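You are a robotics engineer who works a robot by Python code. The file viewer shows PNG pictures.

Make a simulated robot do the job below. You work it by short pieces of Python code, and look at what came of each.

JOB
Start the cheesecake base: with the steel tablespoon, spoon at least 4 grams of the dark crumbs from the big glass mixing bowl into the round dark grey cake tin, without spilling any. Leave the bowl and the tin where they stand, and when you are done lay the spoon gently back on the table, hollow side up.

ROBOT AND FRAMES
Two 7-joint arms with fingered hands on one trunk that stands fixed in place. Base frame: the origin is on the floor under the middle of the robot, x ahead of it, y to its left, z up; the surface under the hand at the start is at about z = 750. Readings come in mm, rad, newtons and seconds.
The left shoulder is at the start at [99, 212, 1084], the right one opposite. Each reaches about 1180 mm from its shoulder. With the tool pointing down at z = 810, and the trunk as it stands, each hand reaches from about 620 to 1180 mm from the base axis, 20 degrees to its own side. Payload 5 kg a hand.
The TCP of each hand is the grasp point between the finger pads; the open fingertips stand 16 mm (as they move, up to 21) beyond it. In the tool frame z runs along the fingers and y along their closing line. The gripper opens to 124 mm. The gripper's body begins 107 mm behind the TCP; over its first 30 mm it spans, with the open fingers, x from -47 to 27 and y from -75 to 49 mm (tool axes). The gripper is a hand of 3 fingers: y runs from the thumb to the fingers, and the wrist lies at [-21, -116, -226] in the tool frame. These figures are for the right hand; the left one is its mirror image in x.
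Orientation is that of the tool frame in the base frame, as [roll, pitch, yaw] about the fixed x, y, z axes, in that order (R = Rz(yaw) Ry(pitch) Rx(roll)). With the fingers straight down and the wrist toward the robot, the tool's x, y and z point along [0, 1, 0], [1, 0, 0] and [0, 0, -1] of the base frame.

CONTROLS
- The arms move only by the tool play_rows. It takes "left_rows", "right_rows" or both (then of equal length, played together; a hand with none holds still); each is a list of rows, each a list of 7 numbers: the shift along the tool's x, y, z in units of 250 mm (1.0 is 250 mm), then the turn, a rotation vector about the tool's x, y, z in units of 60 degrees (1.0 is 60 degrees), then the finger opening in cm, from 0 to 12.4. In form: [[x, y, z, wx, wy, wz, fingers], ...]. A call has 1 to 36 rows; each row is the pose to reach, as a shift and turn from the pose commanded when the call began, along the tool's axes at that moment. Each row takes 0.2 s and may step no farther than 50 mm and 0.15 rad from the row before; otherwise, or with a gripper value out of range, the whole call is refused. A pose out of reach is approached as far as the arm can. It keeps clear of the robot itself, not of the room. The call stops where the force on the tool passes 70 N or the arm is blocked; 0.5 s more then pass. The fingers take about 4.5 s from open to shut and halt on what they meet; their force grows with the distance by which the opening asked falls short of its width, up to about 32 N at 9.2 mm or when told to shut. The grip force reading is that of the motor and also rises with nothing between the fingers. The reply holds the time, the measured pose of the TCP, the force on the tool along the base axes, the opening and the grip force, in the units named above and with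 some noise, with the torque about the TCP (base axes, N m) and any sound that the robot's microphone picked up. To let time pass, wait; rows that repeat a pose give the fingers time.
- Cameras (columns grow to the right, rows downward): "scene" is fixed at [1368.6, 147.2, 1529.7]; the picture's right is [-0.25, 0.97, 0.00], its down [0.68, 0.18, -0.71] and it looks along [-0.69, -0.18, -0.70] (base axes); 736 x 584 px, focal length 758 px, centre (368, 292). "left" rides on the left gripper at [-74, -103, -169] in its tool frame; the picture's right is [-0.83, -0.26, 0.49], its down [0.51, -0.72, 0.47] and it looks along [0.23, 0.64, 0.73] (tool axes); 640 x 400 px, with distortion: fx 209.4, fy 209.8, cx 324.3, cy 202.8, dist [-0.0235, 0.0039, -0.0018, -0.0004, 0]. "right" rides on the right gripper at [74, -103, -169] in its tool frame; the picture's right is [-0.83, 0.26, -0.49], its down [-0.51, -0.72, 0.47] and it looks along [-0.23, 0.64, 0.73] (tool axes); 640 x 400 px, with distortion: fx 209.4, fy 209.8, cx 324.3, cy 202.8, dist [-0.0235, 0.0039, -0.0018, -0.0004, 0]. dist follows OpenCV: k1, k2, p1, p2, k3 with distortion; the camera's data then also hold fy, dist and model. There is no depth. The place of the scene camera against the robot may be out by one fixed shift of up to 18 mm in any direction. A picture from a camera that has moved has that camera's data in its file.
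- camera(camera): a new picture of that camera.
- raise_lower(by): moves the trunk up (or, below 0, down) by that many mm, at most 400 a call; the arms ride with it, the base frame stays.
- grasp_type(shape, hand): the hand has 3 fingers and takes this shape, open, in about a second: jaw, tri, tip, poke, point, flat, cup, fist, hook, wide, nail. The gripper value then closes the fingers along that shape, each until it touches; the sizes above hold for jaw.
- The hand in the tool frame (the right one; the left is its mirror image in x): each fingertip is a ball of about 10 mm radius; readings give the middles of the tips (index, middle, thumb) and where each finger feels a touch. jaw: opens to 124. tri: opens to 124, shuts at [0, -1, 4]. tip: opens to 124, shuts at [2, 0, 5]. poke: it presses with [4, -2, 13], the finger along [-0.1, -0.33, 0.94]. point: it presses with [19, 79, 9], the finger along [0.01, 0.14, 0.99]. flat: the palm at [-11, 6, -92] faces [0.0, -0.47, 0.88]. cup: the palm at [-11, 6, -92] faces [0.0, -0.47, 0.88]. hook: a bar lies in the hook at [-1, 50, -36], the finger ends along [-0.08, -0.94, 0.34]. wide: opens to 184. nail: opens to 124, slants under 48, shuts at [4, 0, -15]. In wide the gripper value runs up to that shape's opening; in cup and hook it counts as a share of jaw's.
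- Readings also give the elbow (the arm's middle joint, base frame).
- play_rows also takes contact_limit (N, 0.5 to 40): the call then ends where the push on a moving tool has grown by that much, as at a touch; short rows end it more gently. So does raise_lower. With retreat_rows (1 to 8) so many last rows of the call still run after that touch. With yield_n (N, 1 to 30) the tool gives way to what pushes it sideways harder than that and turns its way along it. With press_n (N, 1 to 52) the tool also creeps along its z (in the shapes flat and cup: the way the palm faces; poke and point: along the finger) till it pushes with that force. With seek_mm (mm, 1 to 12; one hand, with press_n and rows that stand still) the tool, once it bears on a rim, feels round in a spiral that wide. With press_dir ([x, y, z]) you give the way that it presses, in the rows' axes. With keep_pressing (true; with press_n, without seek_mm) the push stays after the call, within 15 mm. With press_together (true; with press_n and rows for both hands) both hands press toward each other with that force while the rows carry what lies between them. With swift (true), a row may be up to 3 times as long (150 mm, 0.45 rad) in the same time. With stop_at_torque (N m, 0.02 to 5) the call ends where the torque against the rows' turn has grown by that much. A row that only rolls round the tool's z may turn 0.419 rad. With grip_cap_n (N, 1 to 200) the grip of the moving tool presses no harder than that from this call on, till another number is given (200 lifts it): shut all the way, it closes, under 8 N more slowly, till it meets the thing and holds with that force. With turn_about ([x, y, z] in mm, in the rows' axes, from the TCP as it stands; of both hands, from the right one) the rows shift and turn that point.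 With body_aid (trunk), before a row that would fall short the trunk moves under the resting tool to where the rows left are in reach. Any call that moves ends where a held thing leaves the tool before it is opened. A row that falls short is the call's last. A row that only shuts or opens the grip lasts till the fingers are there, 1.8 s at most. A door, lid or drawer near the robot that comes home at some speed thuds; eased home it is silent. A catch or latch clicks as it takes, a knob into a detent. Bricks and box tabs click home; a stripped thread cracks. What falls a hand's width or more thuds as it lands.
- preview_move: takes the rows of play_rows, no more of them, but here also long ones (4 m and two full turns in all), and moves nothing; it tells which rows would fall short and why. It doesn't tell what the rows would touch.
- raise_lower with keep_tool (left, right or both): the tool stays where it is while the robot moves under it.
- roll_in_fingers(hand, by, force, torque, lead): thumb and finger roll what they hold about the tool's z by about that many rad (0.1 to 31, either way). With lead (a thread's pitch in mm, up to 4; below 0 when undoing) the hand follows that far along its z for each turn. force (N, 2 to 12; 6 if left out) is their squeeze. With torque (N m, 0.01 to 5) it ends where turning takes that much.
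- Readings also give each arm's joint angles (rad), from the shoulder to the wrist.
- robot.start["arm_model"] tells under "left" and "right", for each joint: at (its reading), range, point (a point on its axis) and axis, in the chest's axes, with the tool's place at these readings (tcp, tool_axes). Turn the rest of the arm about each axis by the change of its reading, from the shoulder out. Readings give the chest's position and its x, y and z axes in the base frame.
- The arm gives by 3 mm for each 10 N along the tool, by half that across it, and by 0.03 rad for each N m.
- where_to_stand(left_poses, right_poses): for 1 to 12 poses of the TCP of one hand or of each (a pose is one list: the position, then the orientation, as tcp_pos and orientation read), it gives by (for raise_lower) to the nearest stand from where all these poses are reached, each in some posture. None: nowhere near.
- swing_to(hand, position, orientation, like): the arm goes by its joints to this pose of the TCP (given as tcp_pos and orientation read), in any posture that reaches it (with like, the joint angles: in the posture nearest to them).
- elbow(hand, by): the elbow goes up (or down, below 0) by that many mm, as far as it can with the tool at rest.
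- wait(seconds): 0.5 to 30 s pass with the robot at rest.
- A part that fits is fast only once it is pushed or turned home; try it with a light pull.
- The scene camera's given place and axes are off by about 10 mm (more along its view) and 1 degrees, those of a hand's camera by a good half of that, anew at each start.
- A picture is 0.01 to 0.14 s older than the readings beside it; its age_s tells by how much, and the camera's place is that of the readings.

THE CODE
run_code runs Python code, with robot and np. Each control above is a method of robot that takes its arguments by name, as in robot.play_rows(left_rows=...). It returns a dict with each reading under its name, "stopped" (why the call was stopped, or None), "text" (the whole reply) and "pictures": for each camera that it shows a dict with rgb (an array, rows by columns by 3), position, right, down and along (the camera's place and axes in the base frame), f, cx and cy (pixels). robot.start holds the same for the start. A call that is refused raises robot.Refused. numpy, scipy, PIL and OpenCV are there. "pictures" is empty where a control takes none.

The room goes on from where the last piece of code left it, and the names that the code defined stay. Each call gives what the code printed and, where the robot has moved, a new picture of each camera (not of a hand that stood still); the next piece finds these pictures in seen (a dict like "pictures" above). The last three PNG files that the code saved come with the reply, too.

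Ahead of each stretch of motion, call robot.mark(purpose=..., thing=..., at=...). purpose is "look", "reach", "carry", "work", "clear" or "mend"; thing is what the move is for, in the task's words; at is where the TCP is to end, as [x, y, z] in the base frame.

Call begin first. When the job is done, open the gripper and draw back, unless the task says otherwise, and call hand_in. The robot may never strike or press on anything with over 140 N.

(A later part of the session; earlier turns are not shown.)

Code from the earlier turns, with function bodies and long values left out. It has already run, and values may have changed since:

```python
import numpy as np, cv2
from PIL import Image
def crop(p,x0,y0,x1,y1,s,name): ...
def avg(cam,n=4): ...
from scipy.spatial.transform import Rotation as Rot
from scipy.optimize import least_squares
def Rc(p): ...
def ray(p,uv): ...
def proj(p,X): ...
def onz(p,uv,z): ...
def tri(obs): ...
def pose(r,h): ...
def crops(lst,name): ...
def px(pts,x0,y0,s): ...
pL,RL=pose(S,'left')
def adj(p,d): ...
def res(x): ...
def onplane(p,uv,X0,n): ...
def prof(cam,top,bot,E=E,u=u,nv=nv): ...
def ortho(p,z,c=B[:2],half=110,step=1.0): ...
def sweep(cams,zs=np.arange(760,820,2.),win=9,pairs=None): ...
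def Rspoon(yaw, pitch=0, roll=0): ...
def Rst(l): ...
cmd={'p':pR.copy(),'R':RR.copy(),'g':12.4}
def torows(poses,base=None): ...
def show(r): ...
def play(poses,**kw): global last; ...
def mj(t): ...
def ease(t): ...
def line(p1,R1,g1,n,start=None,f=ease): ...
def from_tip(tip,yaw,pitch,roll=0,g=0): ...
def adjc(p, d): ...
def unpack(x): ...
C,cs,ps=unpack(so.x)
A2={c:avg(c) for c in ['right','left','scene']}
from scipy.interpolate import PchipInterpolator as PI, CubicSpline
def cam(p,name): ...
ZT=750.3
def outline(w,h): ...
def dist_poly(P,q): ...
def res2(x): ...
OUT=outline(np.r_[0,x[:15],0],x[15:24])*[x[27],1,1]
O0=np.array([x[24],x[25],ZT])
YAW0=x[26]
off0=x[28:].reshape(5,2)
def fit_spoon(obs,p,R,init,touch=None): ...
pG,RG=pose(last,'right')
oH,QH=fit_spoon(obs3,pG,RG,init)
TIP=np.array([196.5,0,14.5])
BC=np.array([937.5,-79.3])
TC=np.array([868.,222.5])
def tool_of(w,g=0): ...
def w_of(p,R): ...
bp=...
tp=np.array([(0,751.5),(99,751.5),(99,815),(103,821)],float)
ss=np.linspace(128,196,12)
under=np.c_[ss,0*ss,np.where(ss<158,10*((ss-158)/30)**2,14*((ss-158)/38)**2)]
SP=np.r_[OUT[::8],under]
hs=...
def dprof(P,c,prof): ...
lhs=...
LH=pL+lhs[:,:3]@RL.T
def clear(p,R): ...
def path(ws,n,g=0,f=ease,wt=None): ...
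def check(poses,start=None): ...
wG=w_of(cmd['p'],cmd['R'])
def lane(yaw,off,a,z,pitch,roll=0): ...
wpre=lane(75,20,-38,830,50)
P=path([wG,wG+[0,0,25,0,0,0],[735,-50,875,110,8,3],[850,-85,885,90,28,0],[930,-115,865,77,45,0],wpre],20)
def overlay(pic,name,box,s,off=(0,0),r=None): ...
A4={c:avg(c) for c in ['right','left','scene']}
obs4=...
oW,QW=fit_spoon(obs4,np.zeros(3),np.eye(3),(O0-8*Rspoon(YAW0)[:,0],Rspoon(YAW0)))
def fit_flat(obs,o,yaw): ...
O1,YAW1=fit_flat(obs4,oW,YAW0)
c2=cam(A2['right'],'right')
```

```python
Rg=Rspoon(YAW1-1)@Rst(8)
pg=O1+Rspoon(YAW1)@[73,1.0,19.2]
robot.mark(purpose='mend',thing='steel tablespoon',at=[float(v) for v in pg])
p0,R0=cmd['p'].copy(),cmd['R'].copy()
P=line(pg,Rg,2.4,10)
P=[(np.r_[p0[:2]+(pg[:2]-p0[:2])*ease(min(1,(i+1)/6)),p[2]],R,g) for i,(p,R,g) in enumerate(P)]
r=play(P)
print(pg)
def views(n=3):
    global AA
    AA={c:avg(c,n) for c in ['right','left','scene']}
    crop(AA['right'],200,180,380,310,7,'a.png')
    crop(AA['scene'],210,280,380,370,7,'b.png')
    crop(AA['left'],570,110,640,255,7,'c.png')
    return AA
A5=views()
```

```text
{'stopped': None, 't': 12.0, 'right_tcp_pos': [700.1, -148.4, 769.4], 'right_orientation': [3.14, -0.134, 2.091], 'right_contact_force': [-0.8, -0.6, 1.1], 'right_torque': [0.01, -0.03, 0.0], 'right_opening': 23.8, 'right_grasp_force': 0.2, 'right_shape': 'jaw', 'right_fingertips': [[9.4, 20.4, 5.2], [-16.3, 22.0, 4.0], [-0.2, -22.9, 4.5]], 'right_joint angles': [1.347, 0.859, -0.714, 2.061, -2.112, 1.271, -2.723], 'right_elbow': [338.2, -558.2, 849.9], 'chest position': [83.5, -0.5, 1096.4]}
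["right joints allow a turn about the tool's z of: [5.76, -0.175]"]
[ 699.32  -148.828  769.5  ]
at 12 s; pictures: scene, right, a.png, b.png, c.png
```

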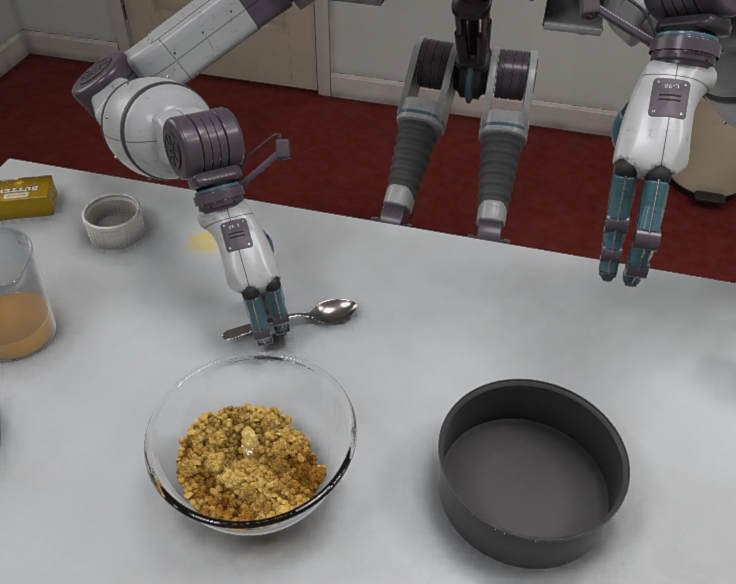

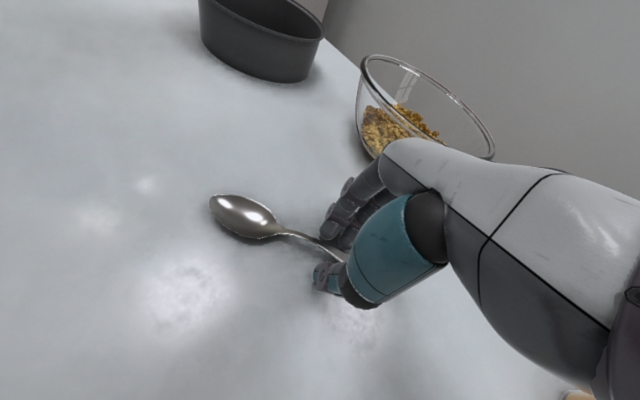

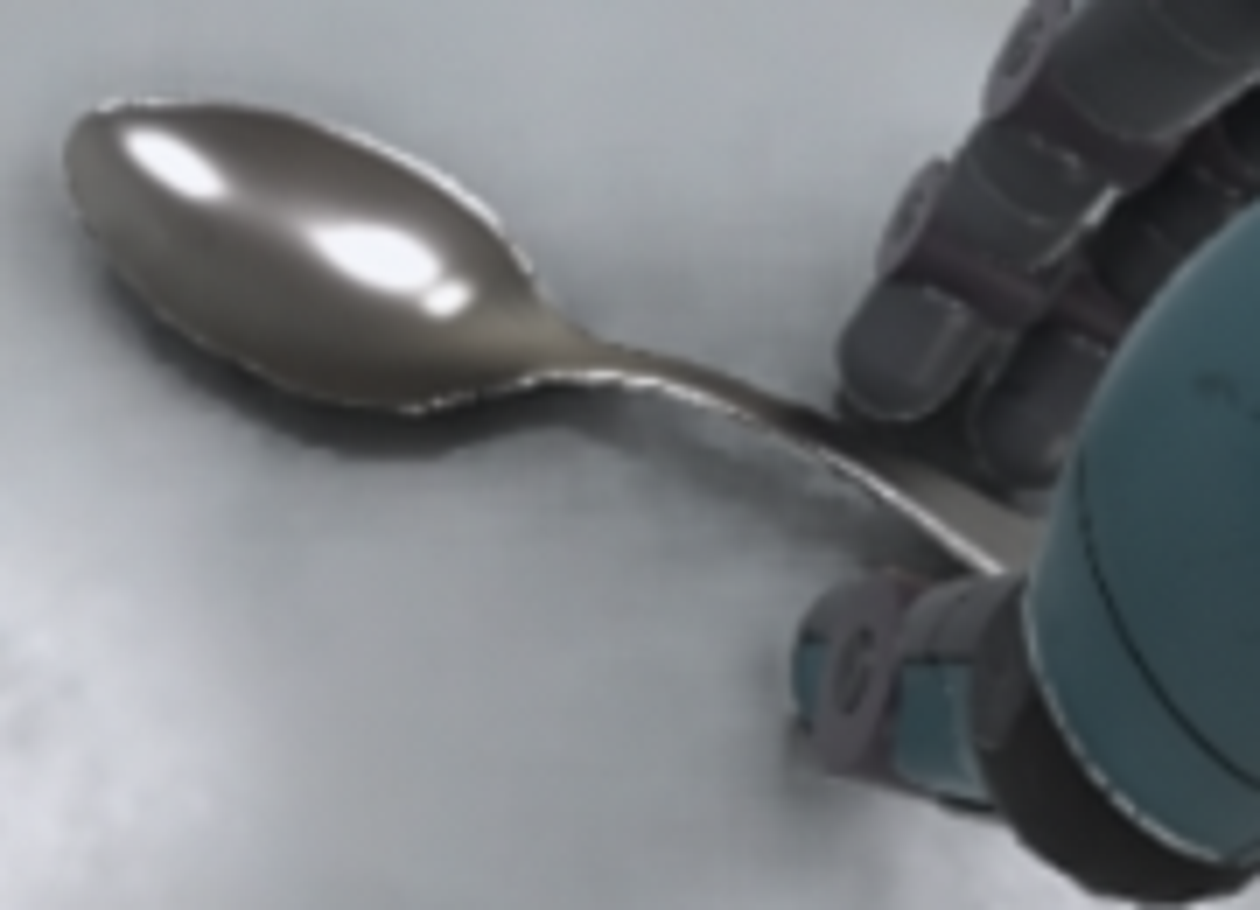

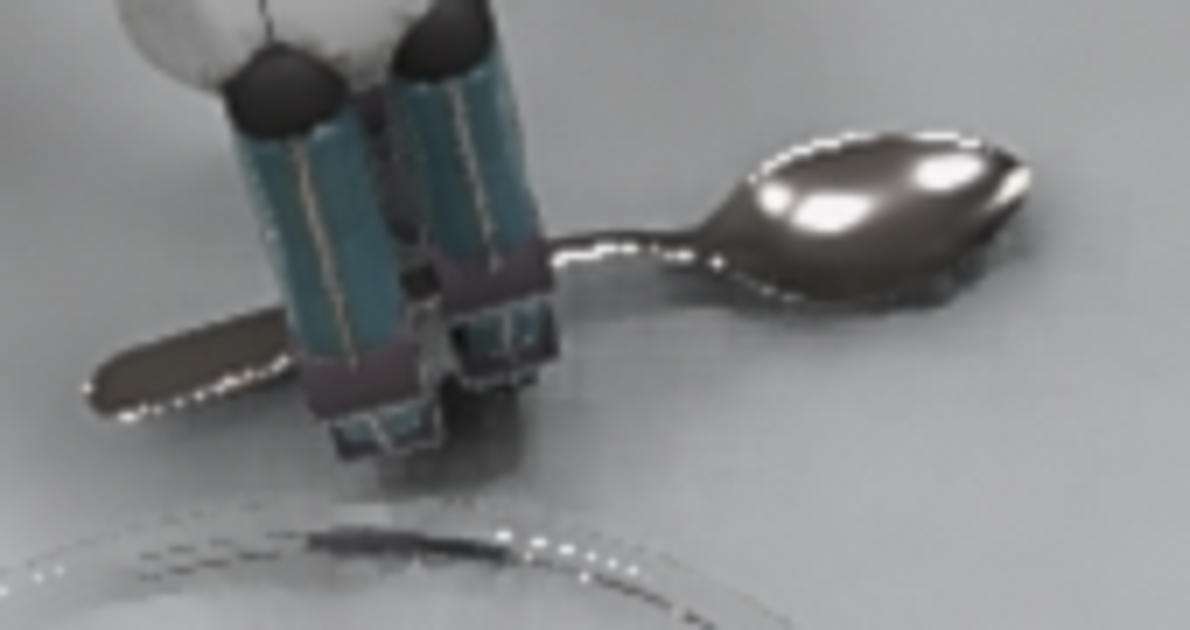

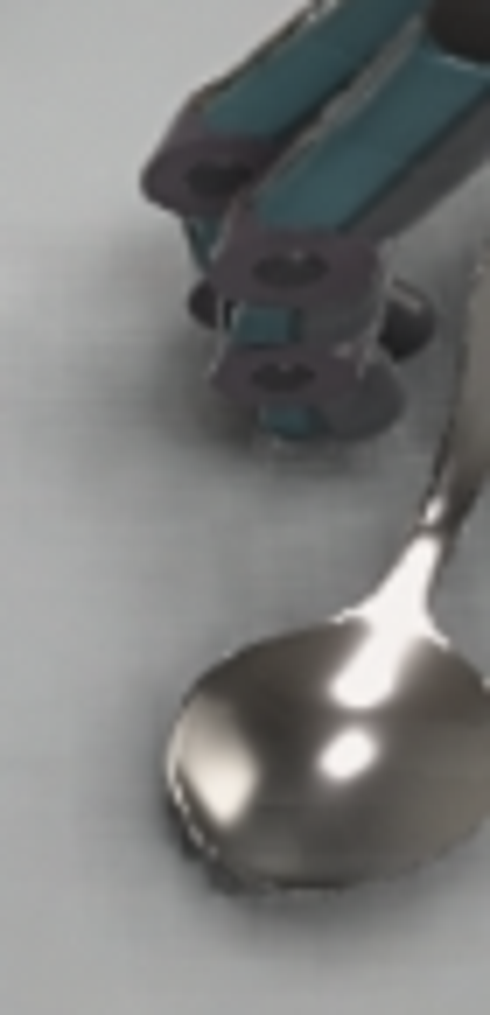

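```python
Rg=Rspoon(YAW1-1,0,3)@Rst(7)
P=line(pg+[0,0,.1],Rg,0,2);P=[(P[0][0],P[0][1],2.0),(P[1][0],P[1][1],1.6),(P[1][0],P[1][1],0)]
r=play(P,grip_cap_n=7.5)
A6=views()
```

```text
{'stopped': None, 't': 14.2, 'right_tcp_pos': [699.6, -148.5, 769.4], 'right_orientation': [-3.09, -0.12, 2.083], 'right_contact_force': [-0.2, -0.5, -0.8], 'right_torque': [0.0, 0.02, -0.01], 'right_opening': 5.0, 'right_grasp_force': 7.4, 'right_shape': 'jaw', 'right_fingertips': [[9.5, 11.2, 5.1], [-15.4, 13.2, 4.6], [1.2, -14.3, 4.1]], 'right_touch': [[7.8, 4.3, 4.9], [-17.9, 4.4, 4.5], [0.1, -6.5, 4.6]], 'right_joint angles': [1.382, 0.841, -0.737, 2.046, -2.103, 1.332, -2.717], 'right_elbow': [346.4, -551.0, 854.0], 'chest position': [83.6, -0.5, 1096.4]}
["right joints allow a turn about the tool's z of: [5.76, -0.175]"]
at 14 s; pictures: scene, right, a.png, b.png, c.png
```

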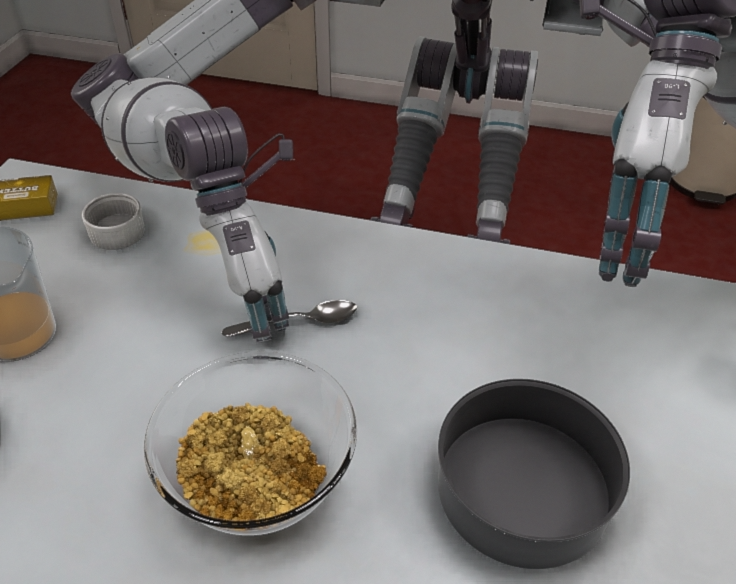

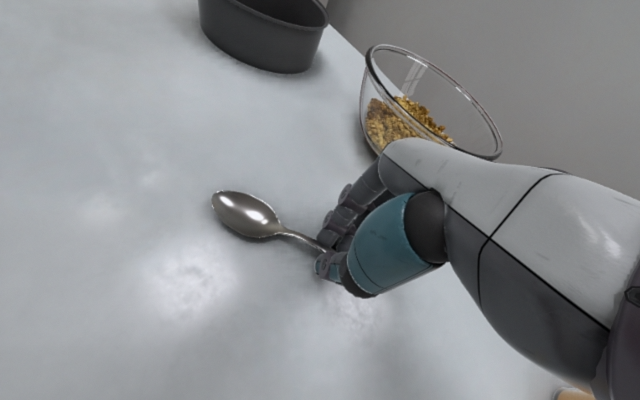

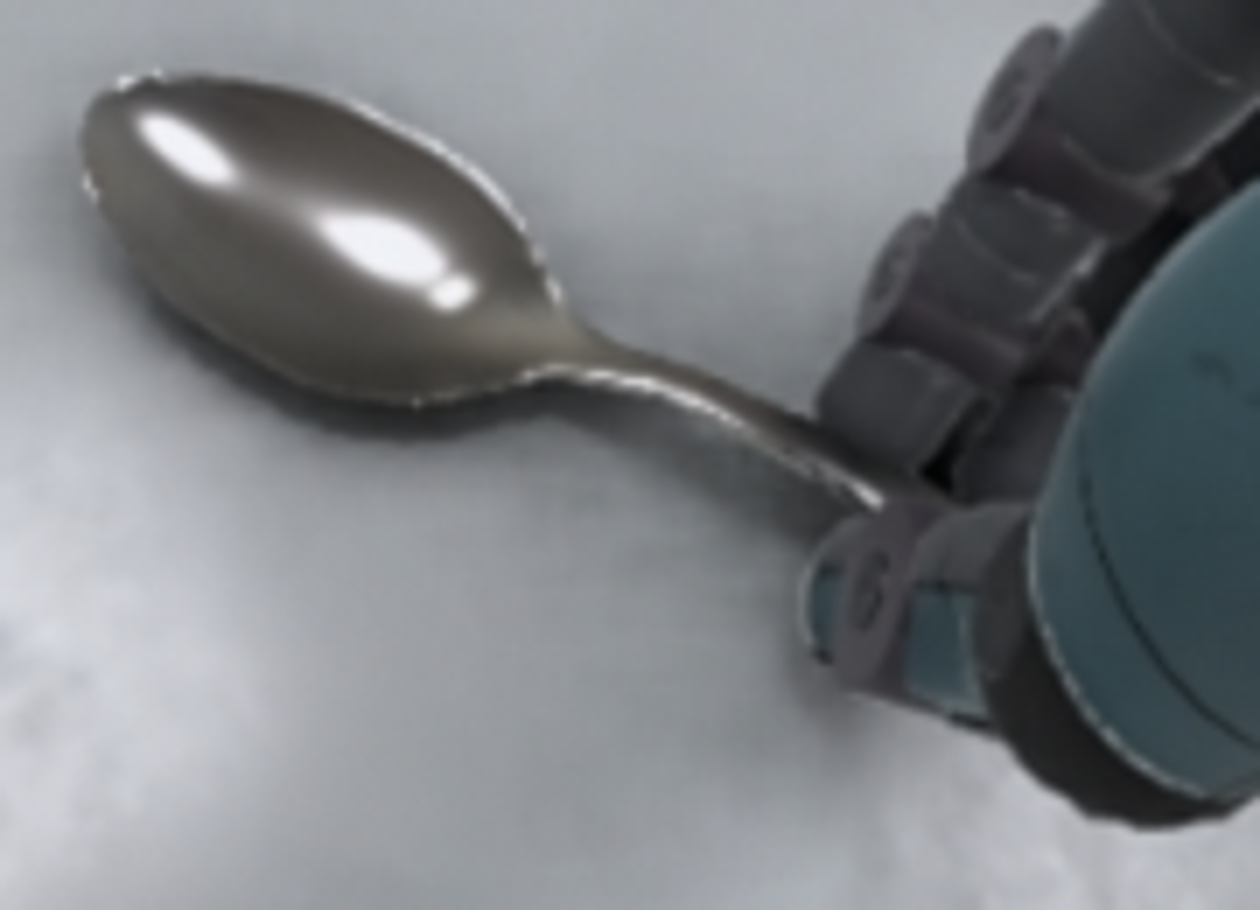

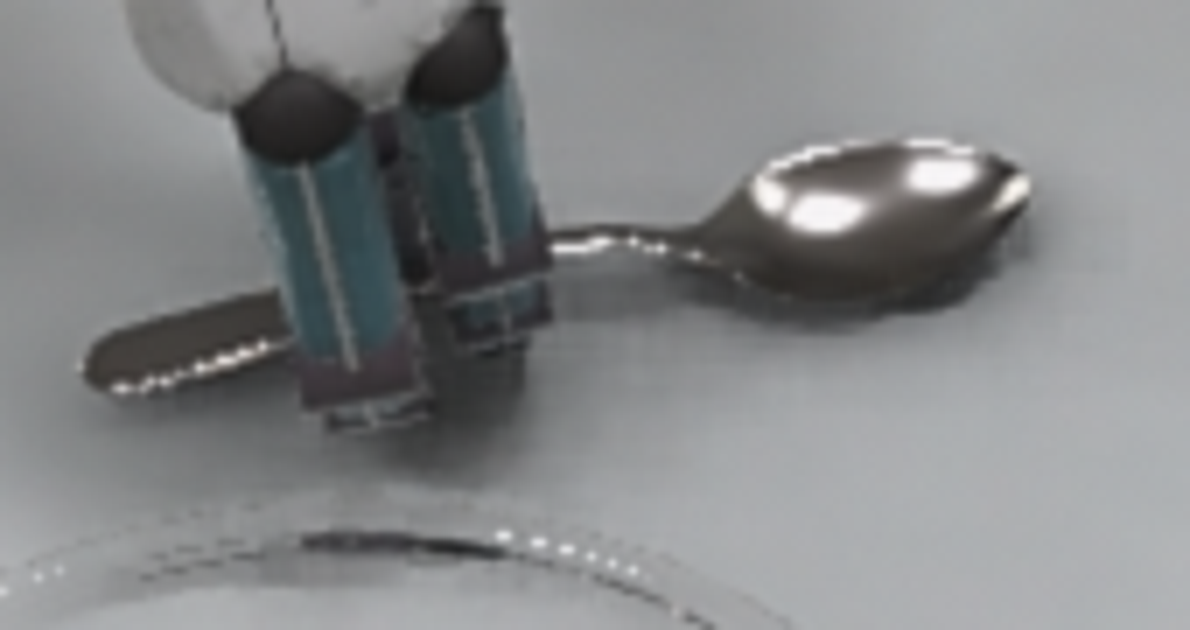

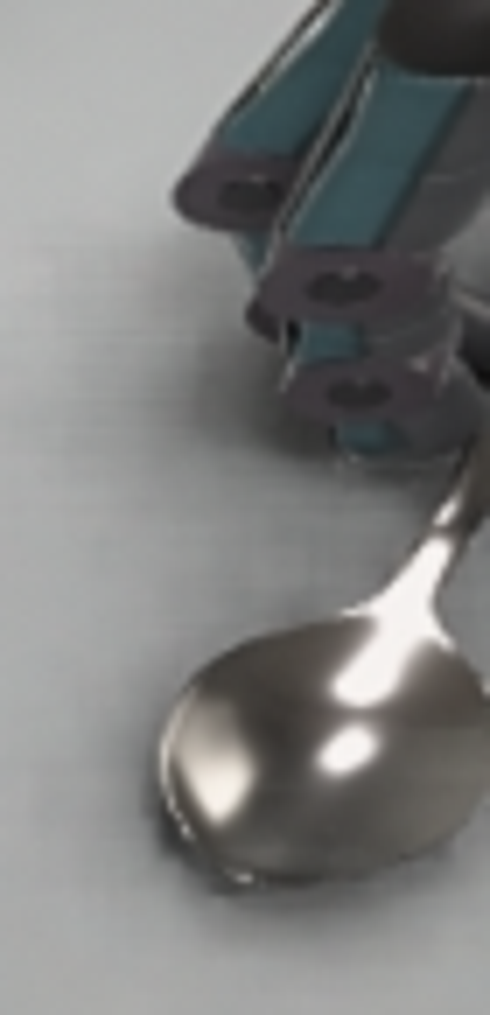

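```python
pG2,RG2=pose(last,'right');cG2=(cmd['p'].copy(),cmd['R'].copy())
robot.mark(purpose='carry',thing='steel tablespoon',at=[float(v) for v in cmd['p']+[0,0,8]])
r=play(line(cmd['p']+[0,0,8],cmd['R'],0,4))
A7=views()
```

```text
{'stopped': None, 't': 15.3, 'right_tcp_pos': [700.5, -148.3, 776.4], 'right_orientation': [-3.09, -0.12, 2.083], 'right_contact_force': [-0.2, 0.3, -1.0], 'right_torque': [-0.01, -0.02, 0.0], 'right_opening': 5.5, 'right_grasp_force': 7.6, 'right_shape': 'jaw', 'right_fingertips': [[9.5, 11.2, 5.1], [-15.7, 11.6, 5.2], [-0.1, -14.2, 2.7]], 'right_touch': [[8.3, 4.8, 5.6], [-16.3, 5.1, 3.4], [-1.6, -5.7, 3.9]], 'right_joint angles': [1.395, 0.84, -0.733, 2.047, -2.096, 1.344, -2.714], 'right_elbow': [348.8, -552.7, 859.4], 'chest position': [83.5, -0.5, 1096.4]}
["right joints allow a turn about the tool's z of: [5.76, -0.175]"]
at 15 s; pictures: scene, right, a.png, b.png, c.png
```

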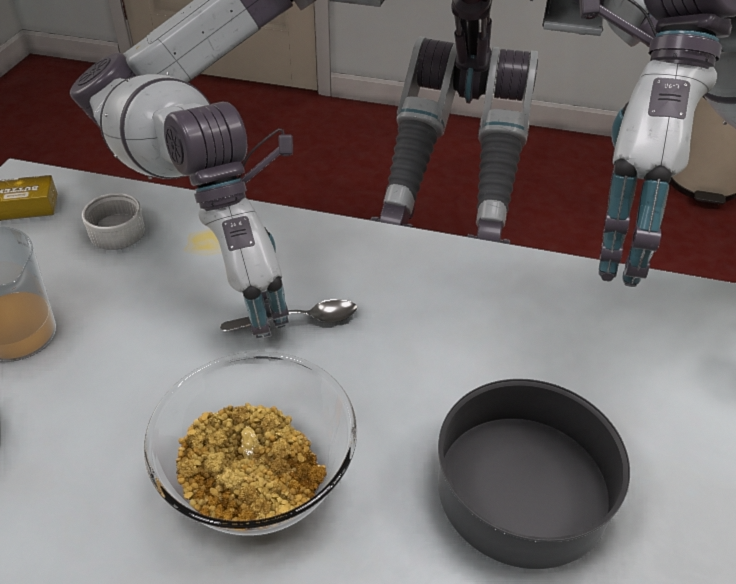

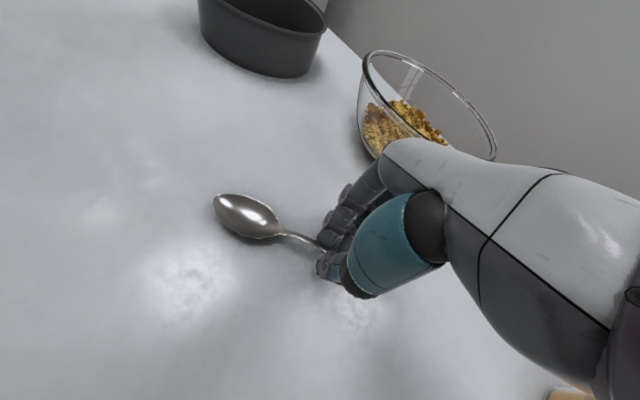

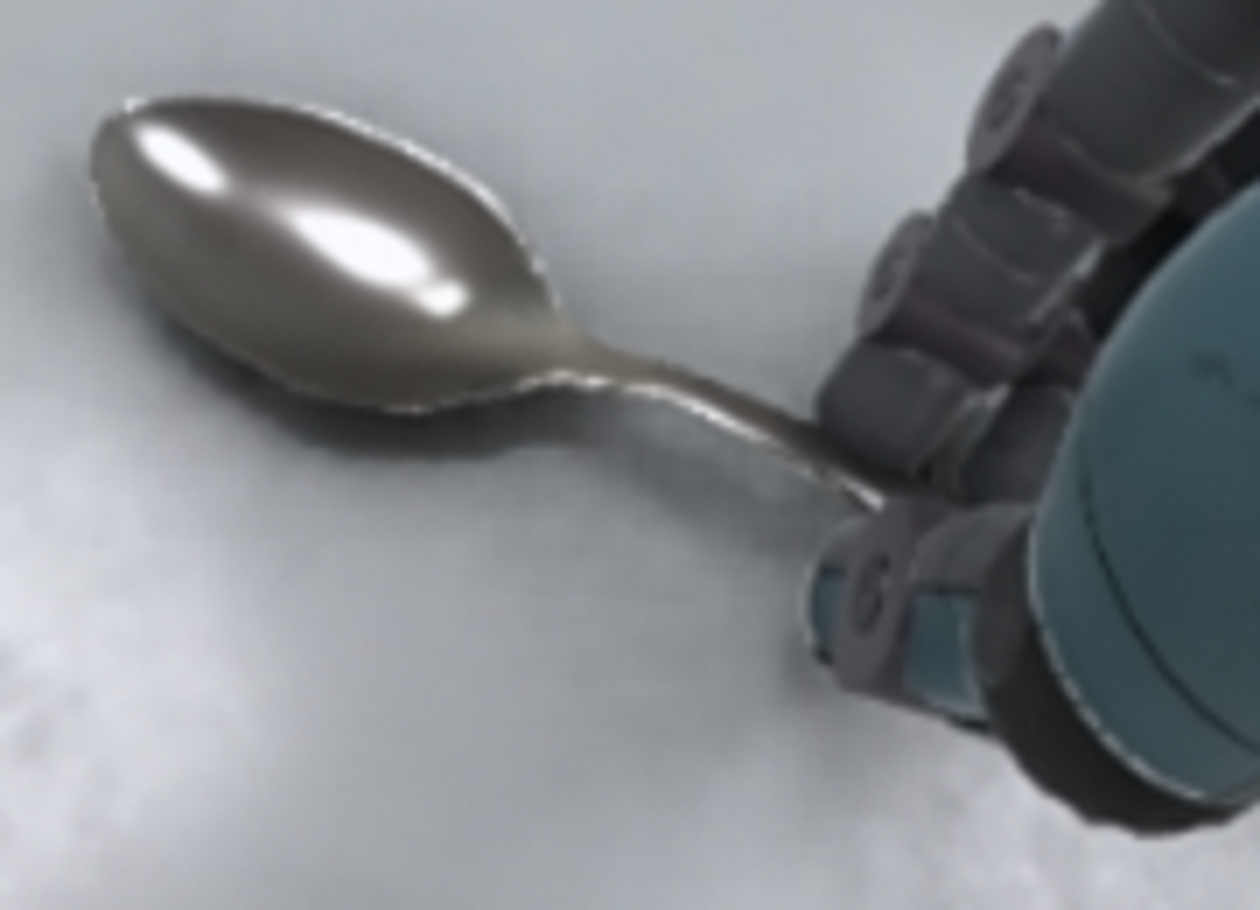

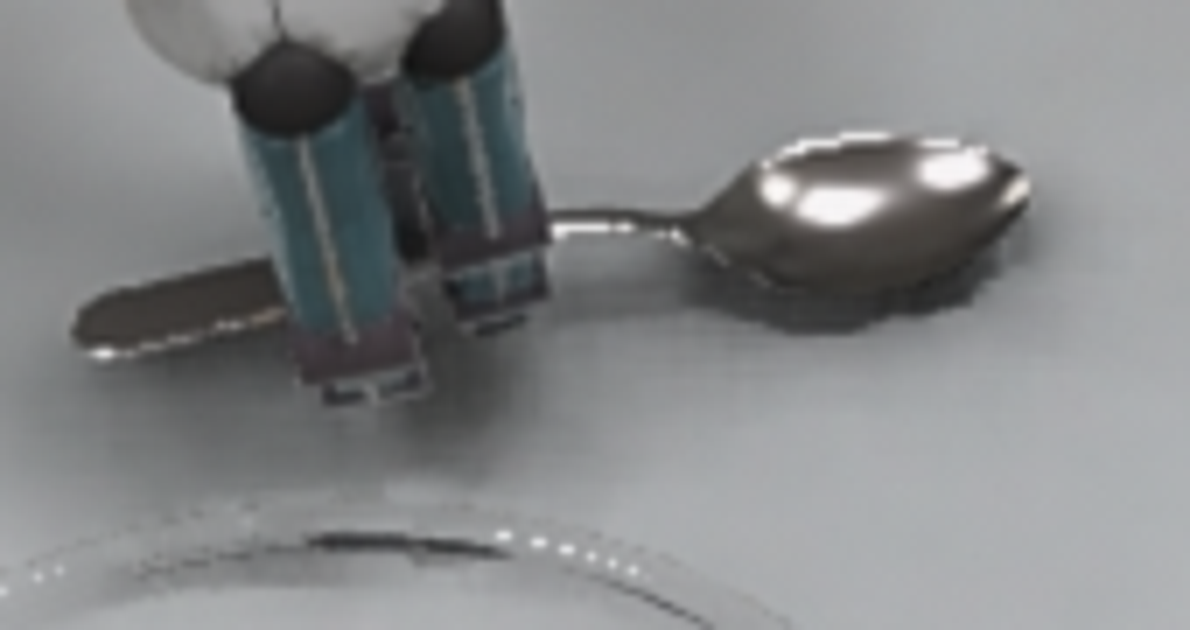

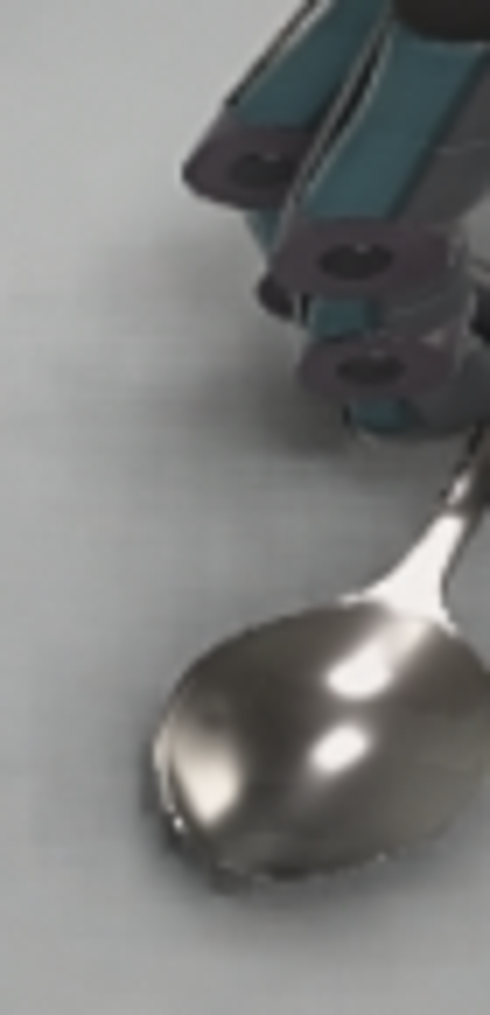

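```python
def mkobs(AA,r_,s_,l_):
    o=[(cam(AA['right'],'right'),px(r_,200,180,7),off0[3],.3)]
    if s_: o.append((C['scene'],px(s_,210,280,7),off0[0],.1))
    if l_: o.append((C['left'],px(l_,570,110,7),off0[4],.1))
    return o
o6=mkobs(A6,[(80,140),(120,80),(170,72),(270,80),(360,100),(450,152),(520,220),(562,300),(610,345),(680,362),(750,390),(820,425),(860,500),(790,462),(710,415),(640,388),(570,378),(520,380),(420,404),(320,388),(220,325),(130,245),(88,190)],
[(80,370),(110,332),(190,307),(270,288),(120,394),(200,377),(275,352),(560,230),(630,222),(695,228),(750,183),(830,147),(920,140),(990,155),(1030,188),(990,240),(920,285),(840,300),(750,284),(690,260),(620,248),(560,255)],
[(158,765),(180,700),(240,645),(330,612),(390,575),(425,520),(460,540),(445,620),(485,665),(420,850),(320,882),(240,885),(185,835)])
o7=mkobs(A7,[(88,165),(130,102),(200,95),(300,105),(400,140),(480,188),(540,262),(570,325),(620,352),(690,368),(750,392),(820,425),(860,502),(790,460),(710,420),(640,390),(580,385),(520,386),(410,413),(310,395),(220,345),(130,265),(95,210)],
[(70,335),(100,295),(190,275),(270,258),(100,360),(200,340),(280,322),(560,210),(630,210),(692,213),(755,163),(830,135),(900,132),(985,150),(1030,185),(990,237),(920,280),(840,295),(760,287),(680,243),(620,234),(560,238)],
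[(152,755),(178,690),(240,635),(335,600),(395,560),(435,500),(468,530),(450,600),(485,645),(420,840),(320,875),(230,880),(175,825)])
for o in (o6,o7):
    a,b=fit_spoon(o,np.zeros(3),np.eye(3),(O1+[0,0,3],Rspoon(YAW1)))
    print(a,Rot.from_matrix(b).as_euler('ZYX',degrees=True),'bowl bottom z',(under@b.T+a)[:,2].min(),'grip pt',a+b@[73,0,15])
```

```text
shift [-1.33  -2.451 -2.627] rot deg [ 4.795  0.089 -2.965] [ 0.093  0.059  0.062  0.028  0.028 -0.021] 33.299401743749016 67
[ 731.77  -215.996  750.993] [117.722   0.213   4.791] bowl bottom z 750.4112297716088 grip pt [ 698.896 -150.743  765.67 ]
shift [-0.595 -1.459  5.082] rot deg [ 5.981  3.152 -3.087] [-0.63   0.    -0.008  0.027 -0.002 -0.043] 29.149023549514155 67
[ 732.61  -215.724  762.639] [117.759   3.306   5.9  ] bowl bottom z 753.4822923098432 grip pt [ 699.63  -149.753  773.324]
at 15 s; pictures: none, as the robot has not moved
```

```python
r=robot.wait(seconds=1.0);last=r;show(r)
A8=views()
```

```text
{'stopped': None, 't': 16.3, 'right_tcp_pos': [700.6, -148.2, 776.2], 'right_orientation': [-3.09, -0.12, 2.083], 'right_contact_force': [-0.3, -0.5, -0.9], 'right_mean force': [0.11, -0.28, -0.11], 'right_torque': [-0.06, -0.05, 0.01], 'right_opening': 5.5, 'right_grasp_force': 7.6, 'right_shape': 'jaw', 'right_fingertips': [[9.5, 11.2, 5.1], [-15.0, 12.8, 5.0], [-0.1, -14.2, 2.7]], 'right_touch': [[8.2, 4.4, 5.9], [-15.7, 4.4, 5.1], [0.1, -6.5, 3.6]], 'right_joint angles': [1.395, 0.84, -0.733, 2.047, -2.096, 1.344, -2.714], 'right_elbow': [348.8, -552.7, 859.4], 'chest position': [83.6, -0.5, 1096.4]}
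[]
at 16 s; pictures: scene, a.png, b.png, c.png
```

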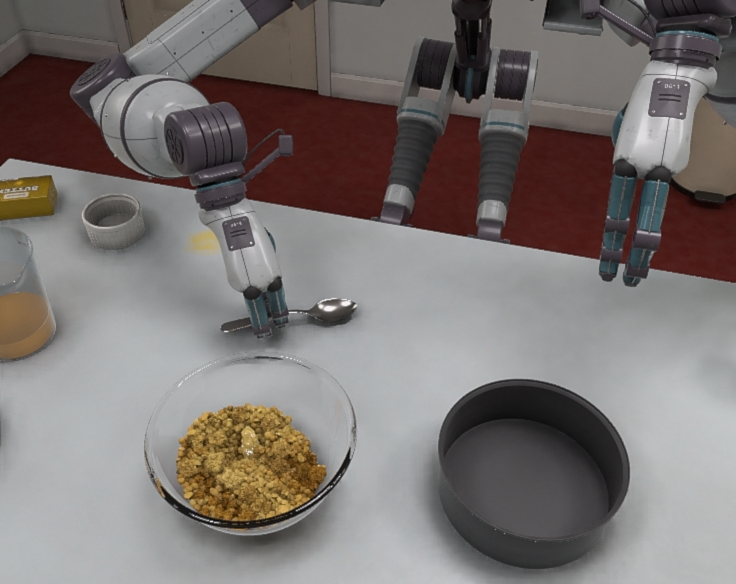

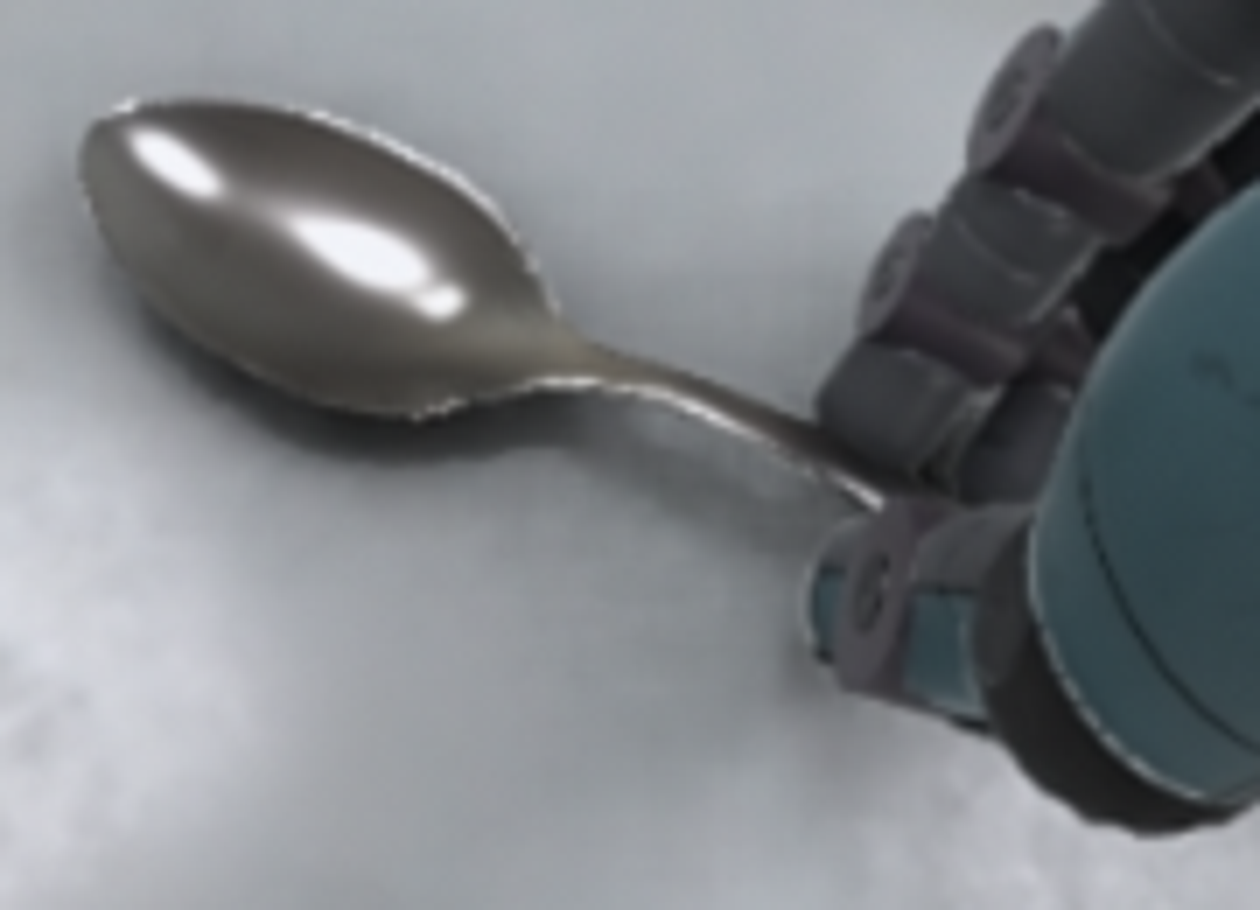

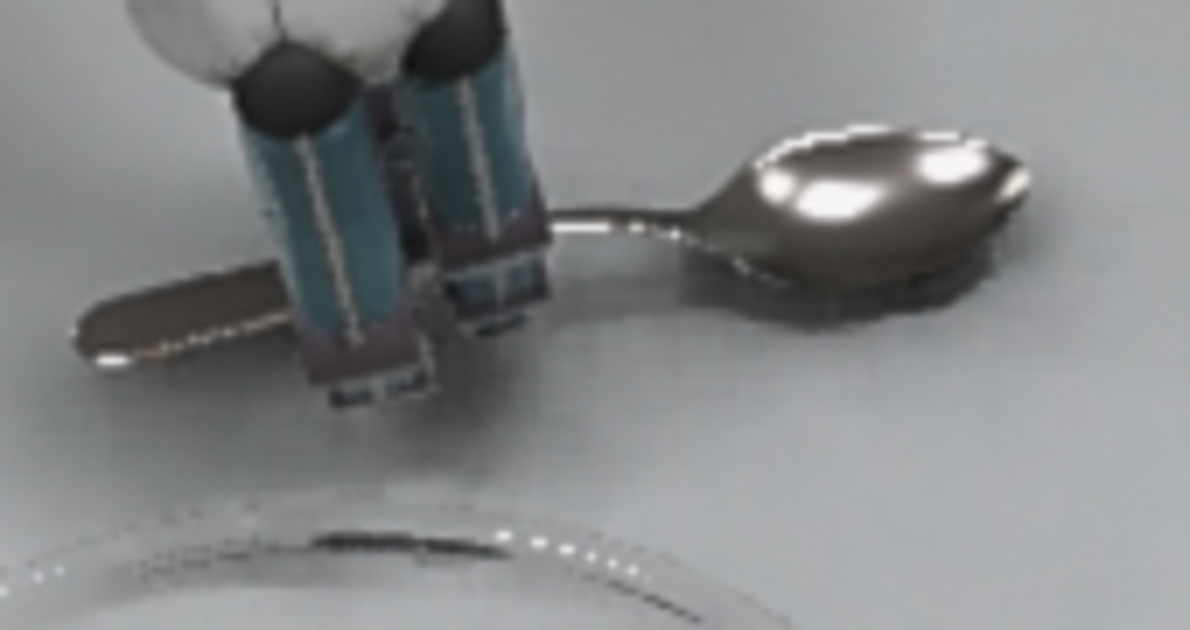

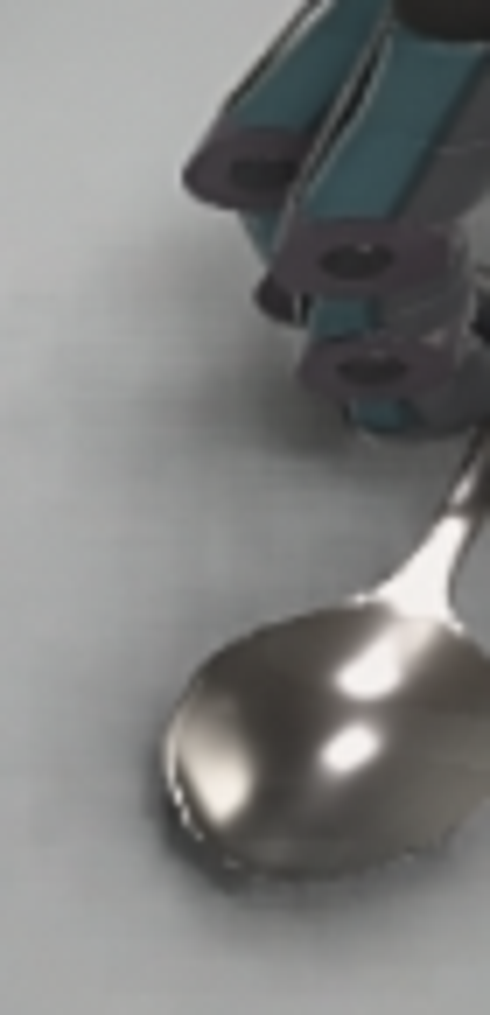

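```python
r=play(line(cmd['p']+[0,0,4],cmd['R'],0,5),grip_cap_n=10)
A9=views()
```

```text
{'stopped': None, 't': 17.4, 'right_tcp_pos': [700.6, -148.6, 779.4], 'right_orientation': [-3.09, -0.12, 2.083], 'right_contact_force': [0.1, -0.1, -1.0], 'right_torque': [0.01, -0.01, -0.03], 'right_opening': 5.5, 'right_grasp_force': 9.8, 'right_shape': 'jaw', 'right_fingertips': [[8.3, 10.4, 5.2], [-15.3, 12.5, 4.3], [0.5, -13.7, 3.2]], 'right_touch': [[9.2, 4.6, 4.6], [-15.4, 3.6, 5.3], [-0.5, -5.9, 4.0]], 'right_joint angles': [1.4, 0.84, -0.731, 2.047, -2.093, 1.349, -2.712], 'right_elbow': [350.2, -549.5, 857.3], 'chest position': [83.6, -0.5, 1096.4]}
["right joints allow a turn about the tool's z of: [5.76, -0.175]"]
at 17 s; pictures: scene, right, a.png, b.png, c.png
```

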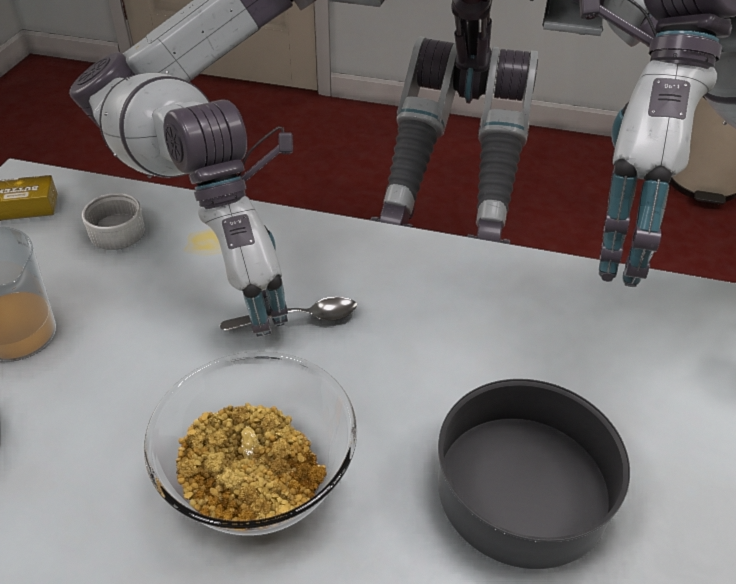

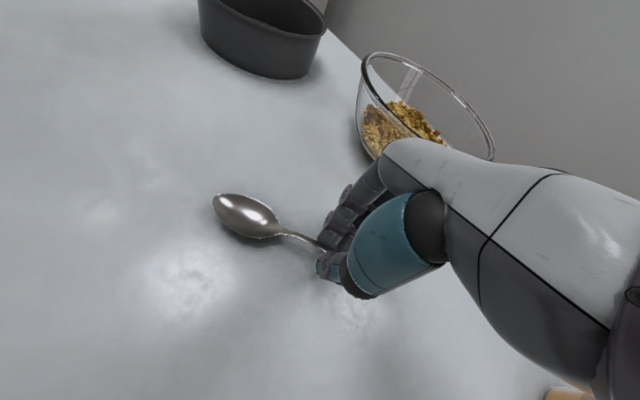

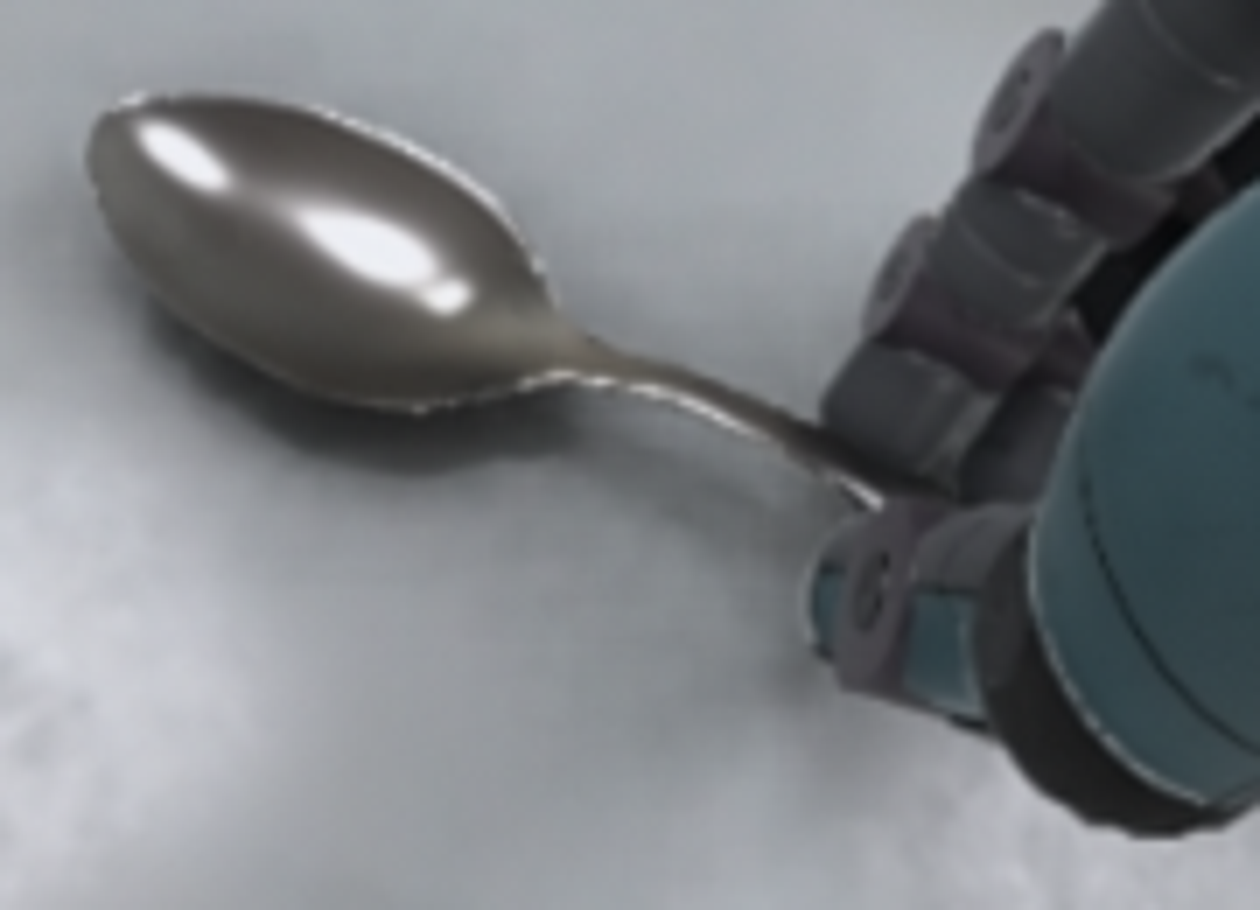

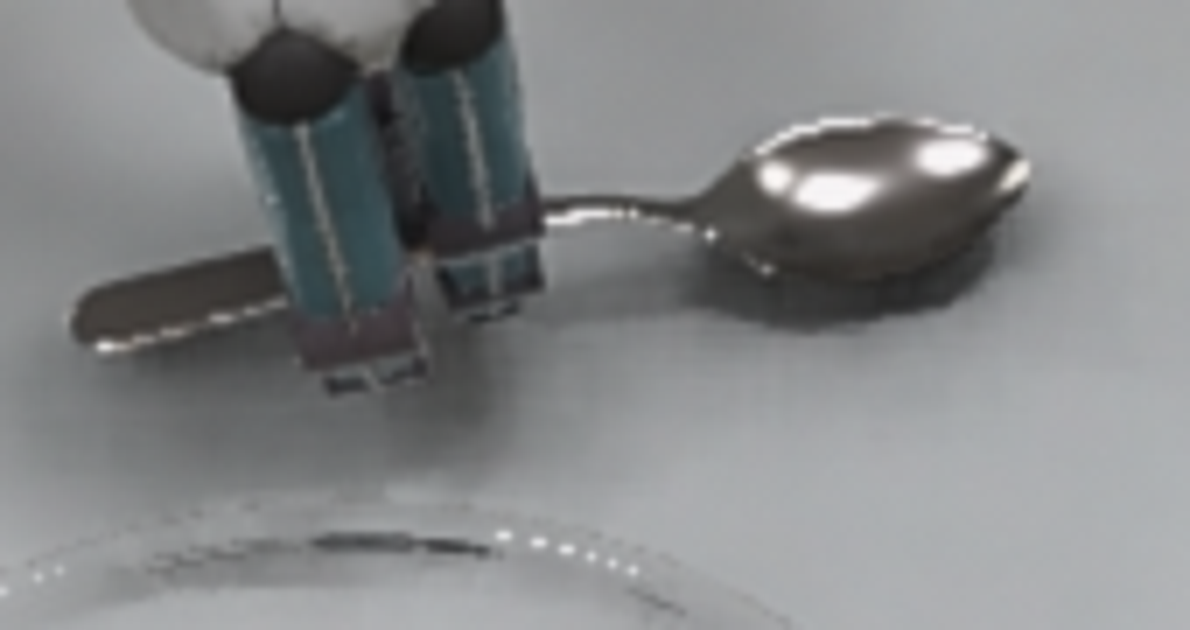

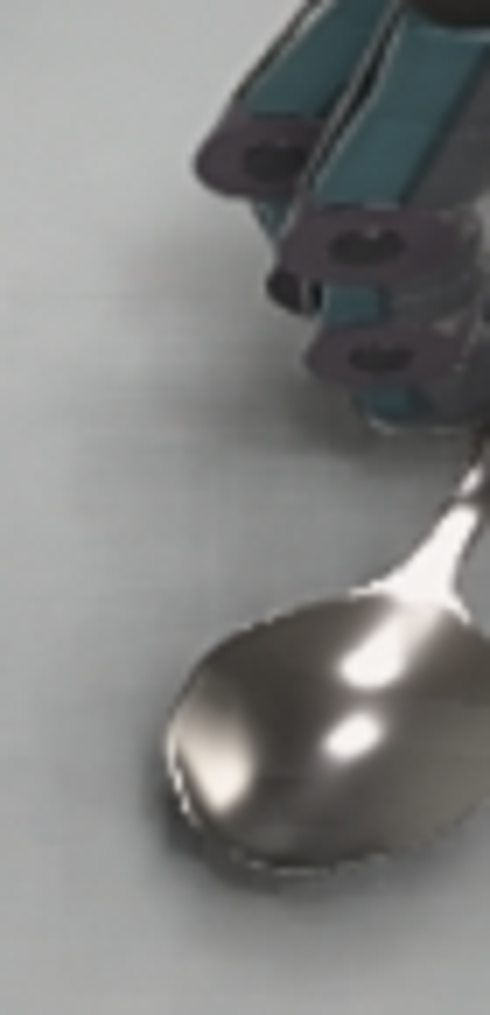

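```python
o9=mkobs(A9,[(85,160),(128,98),(200,92),(300,103),(400,138),(480,188),(540,262),(570,323),(620,351),(690,367),(750,392),(820,428),(860,502),(790,460),(710,420),(640,390),(580,384),(520,385),(410,411),(310,392),(220,342),(130,260),(95,200)],
[(68,325),(100,285),(190,262),(270,246),(100,353),(200,331),(280,308),(560,199),(630,196),(692,200),(755,150),(830,120),(900,117),(985,135),(1031,172),(990,222),(920,266),(840,281),(760,274),(680,230),(620,221),(560,226)],
[(165,750),(190,682),(250,628),(350,592),(405,555),(445,495),(478,520),(460,595),(420,840),(320,868),(245,865),(188,815)])
p9,R9=pose(last,'right')
oH,QH=fit_spoon(o9,p9,R9,(R9.T@(a+[0,0,3]-p9),R9.T@b))
print(oH,QH)
oH9,QH9=oH.copy(),QH.copy()
wG=w_of(cmd['p'],cmd['R']);print(wG,cmd['p']-p9)
wpre=lane(75,20,-38,825,50)
P=path([wG,wG+[3,0,22,0,0,0],[740,-52,875,108,9,3],[850,-85,885,90,28,0],[930,-115,865,77,45,0],wpre],24)
print(np.min([clear(p,R) for p,R,g in P],0))
robot.mark(purpose='carry',thing='steel tablespoon to the glass mixing bowl',at=[float(v) for v in P[-1][0]])
r=play(P)
def bviews(n=3):
    AA={c:avg(c,n) for c in ['right','left','scene']}
    overlay(AA['right'],'right',(130,120,380,320),5,off0[3]).save('a.png')
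    overlay(AA['scene'],'scene',(100,300,400,560),4,off0[0]).save('b.png')
    overlay(AA['left'],'left',(405,0,620,160),6,off0[4]).save('c.png')
    return AA
A10=bviews()
```

```text
shift [-0.282 -0.516  0.166] rot deg [ 0.402 -0.604  0.006] [-1.288  0.13   0.009  0.025 -0.005 -0.064] 25.69367050963919 66
[-75.561  -5.393   5.967] [[ 0.986  0.047  0.162]
 [ 0.037 -0.997  0.06 ]
 [ 0.165 -0.053 -0.985]]
[640.674 -41.25  772.283 117.676   2.592   6.368] [-1.28  -0.228  2.2  ]
[ 26.274  43.557 200.336 192.805  11.381 229.498]
{'stopped': None, 't': 22.6, 'right_tcp_pos': [929.1, -194.4, 921.9], 'right_orientation': [3.131, 0.707, 1.373], 'right_contact_force': [0.5, -0.6, -0.1], 'right_torque': [0.0, -0.02, 0.0], 'right_opening': 5.1, 'right_grasp_force': 9.9, 'right_shape': 'jaw', 'right_fingertips': [[8.3, 10.4, 5.2], [-15.3, 12.5, 4.3], [0.3, -13.9, 3.6]], 'right_touch': [[7.7, 3.2, 4.0], [-16.8, 4.5, 4.8], [-0.8, -5.8, 4.1]], 'right_joint angles': [2.288, 0.428, -1.66, 1.367, -2.388, 1.756, -2.334], 'right_elbow': [549.7, -379.6, 1117.9], 'chest position': [83.4, -0.6, 1096.0]}
["right joints allow a turn about the tool's z of: [1.396, -0.698]"]
at 23 s; pictures: scene, right, a.png, b.png, c.png
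```

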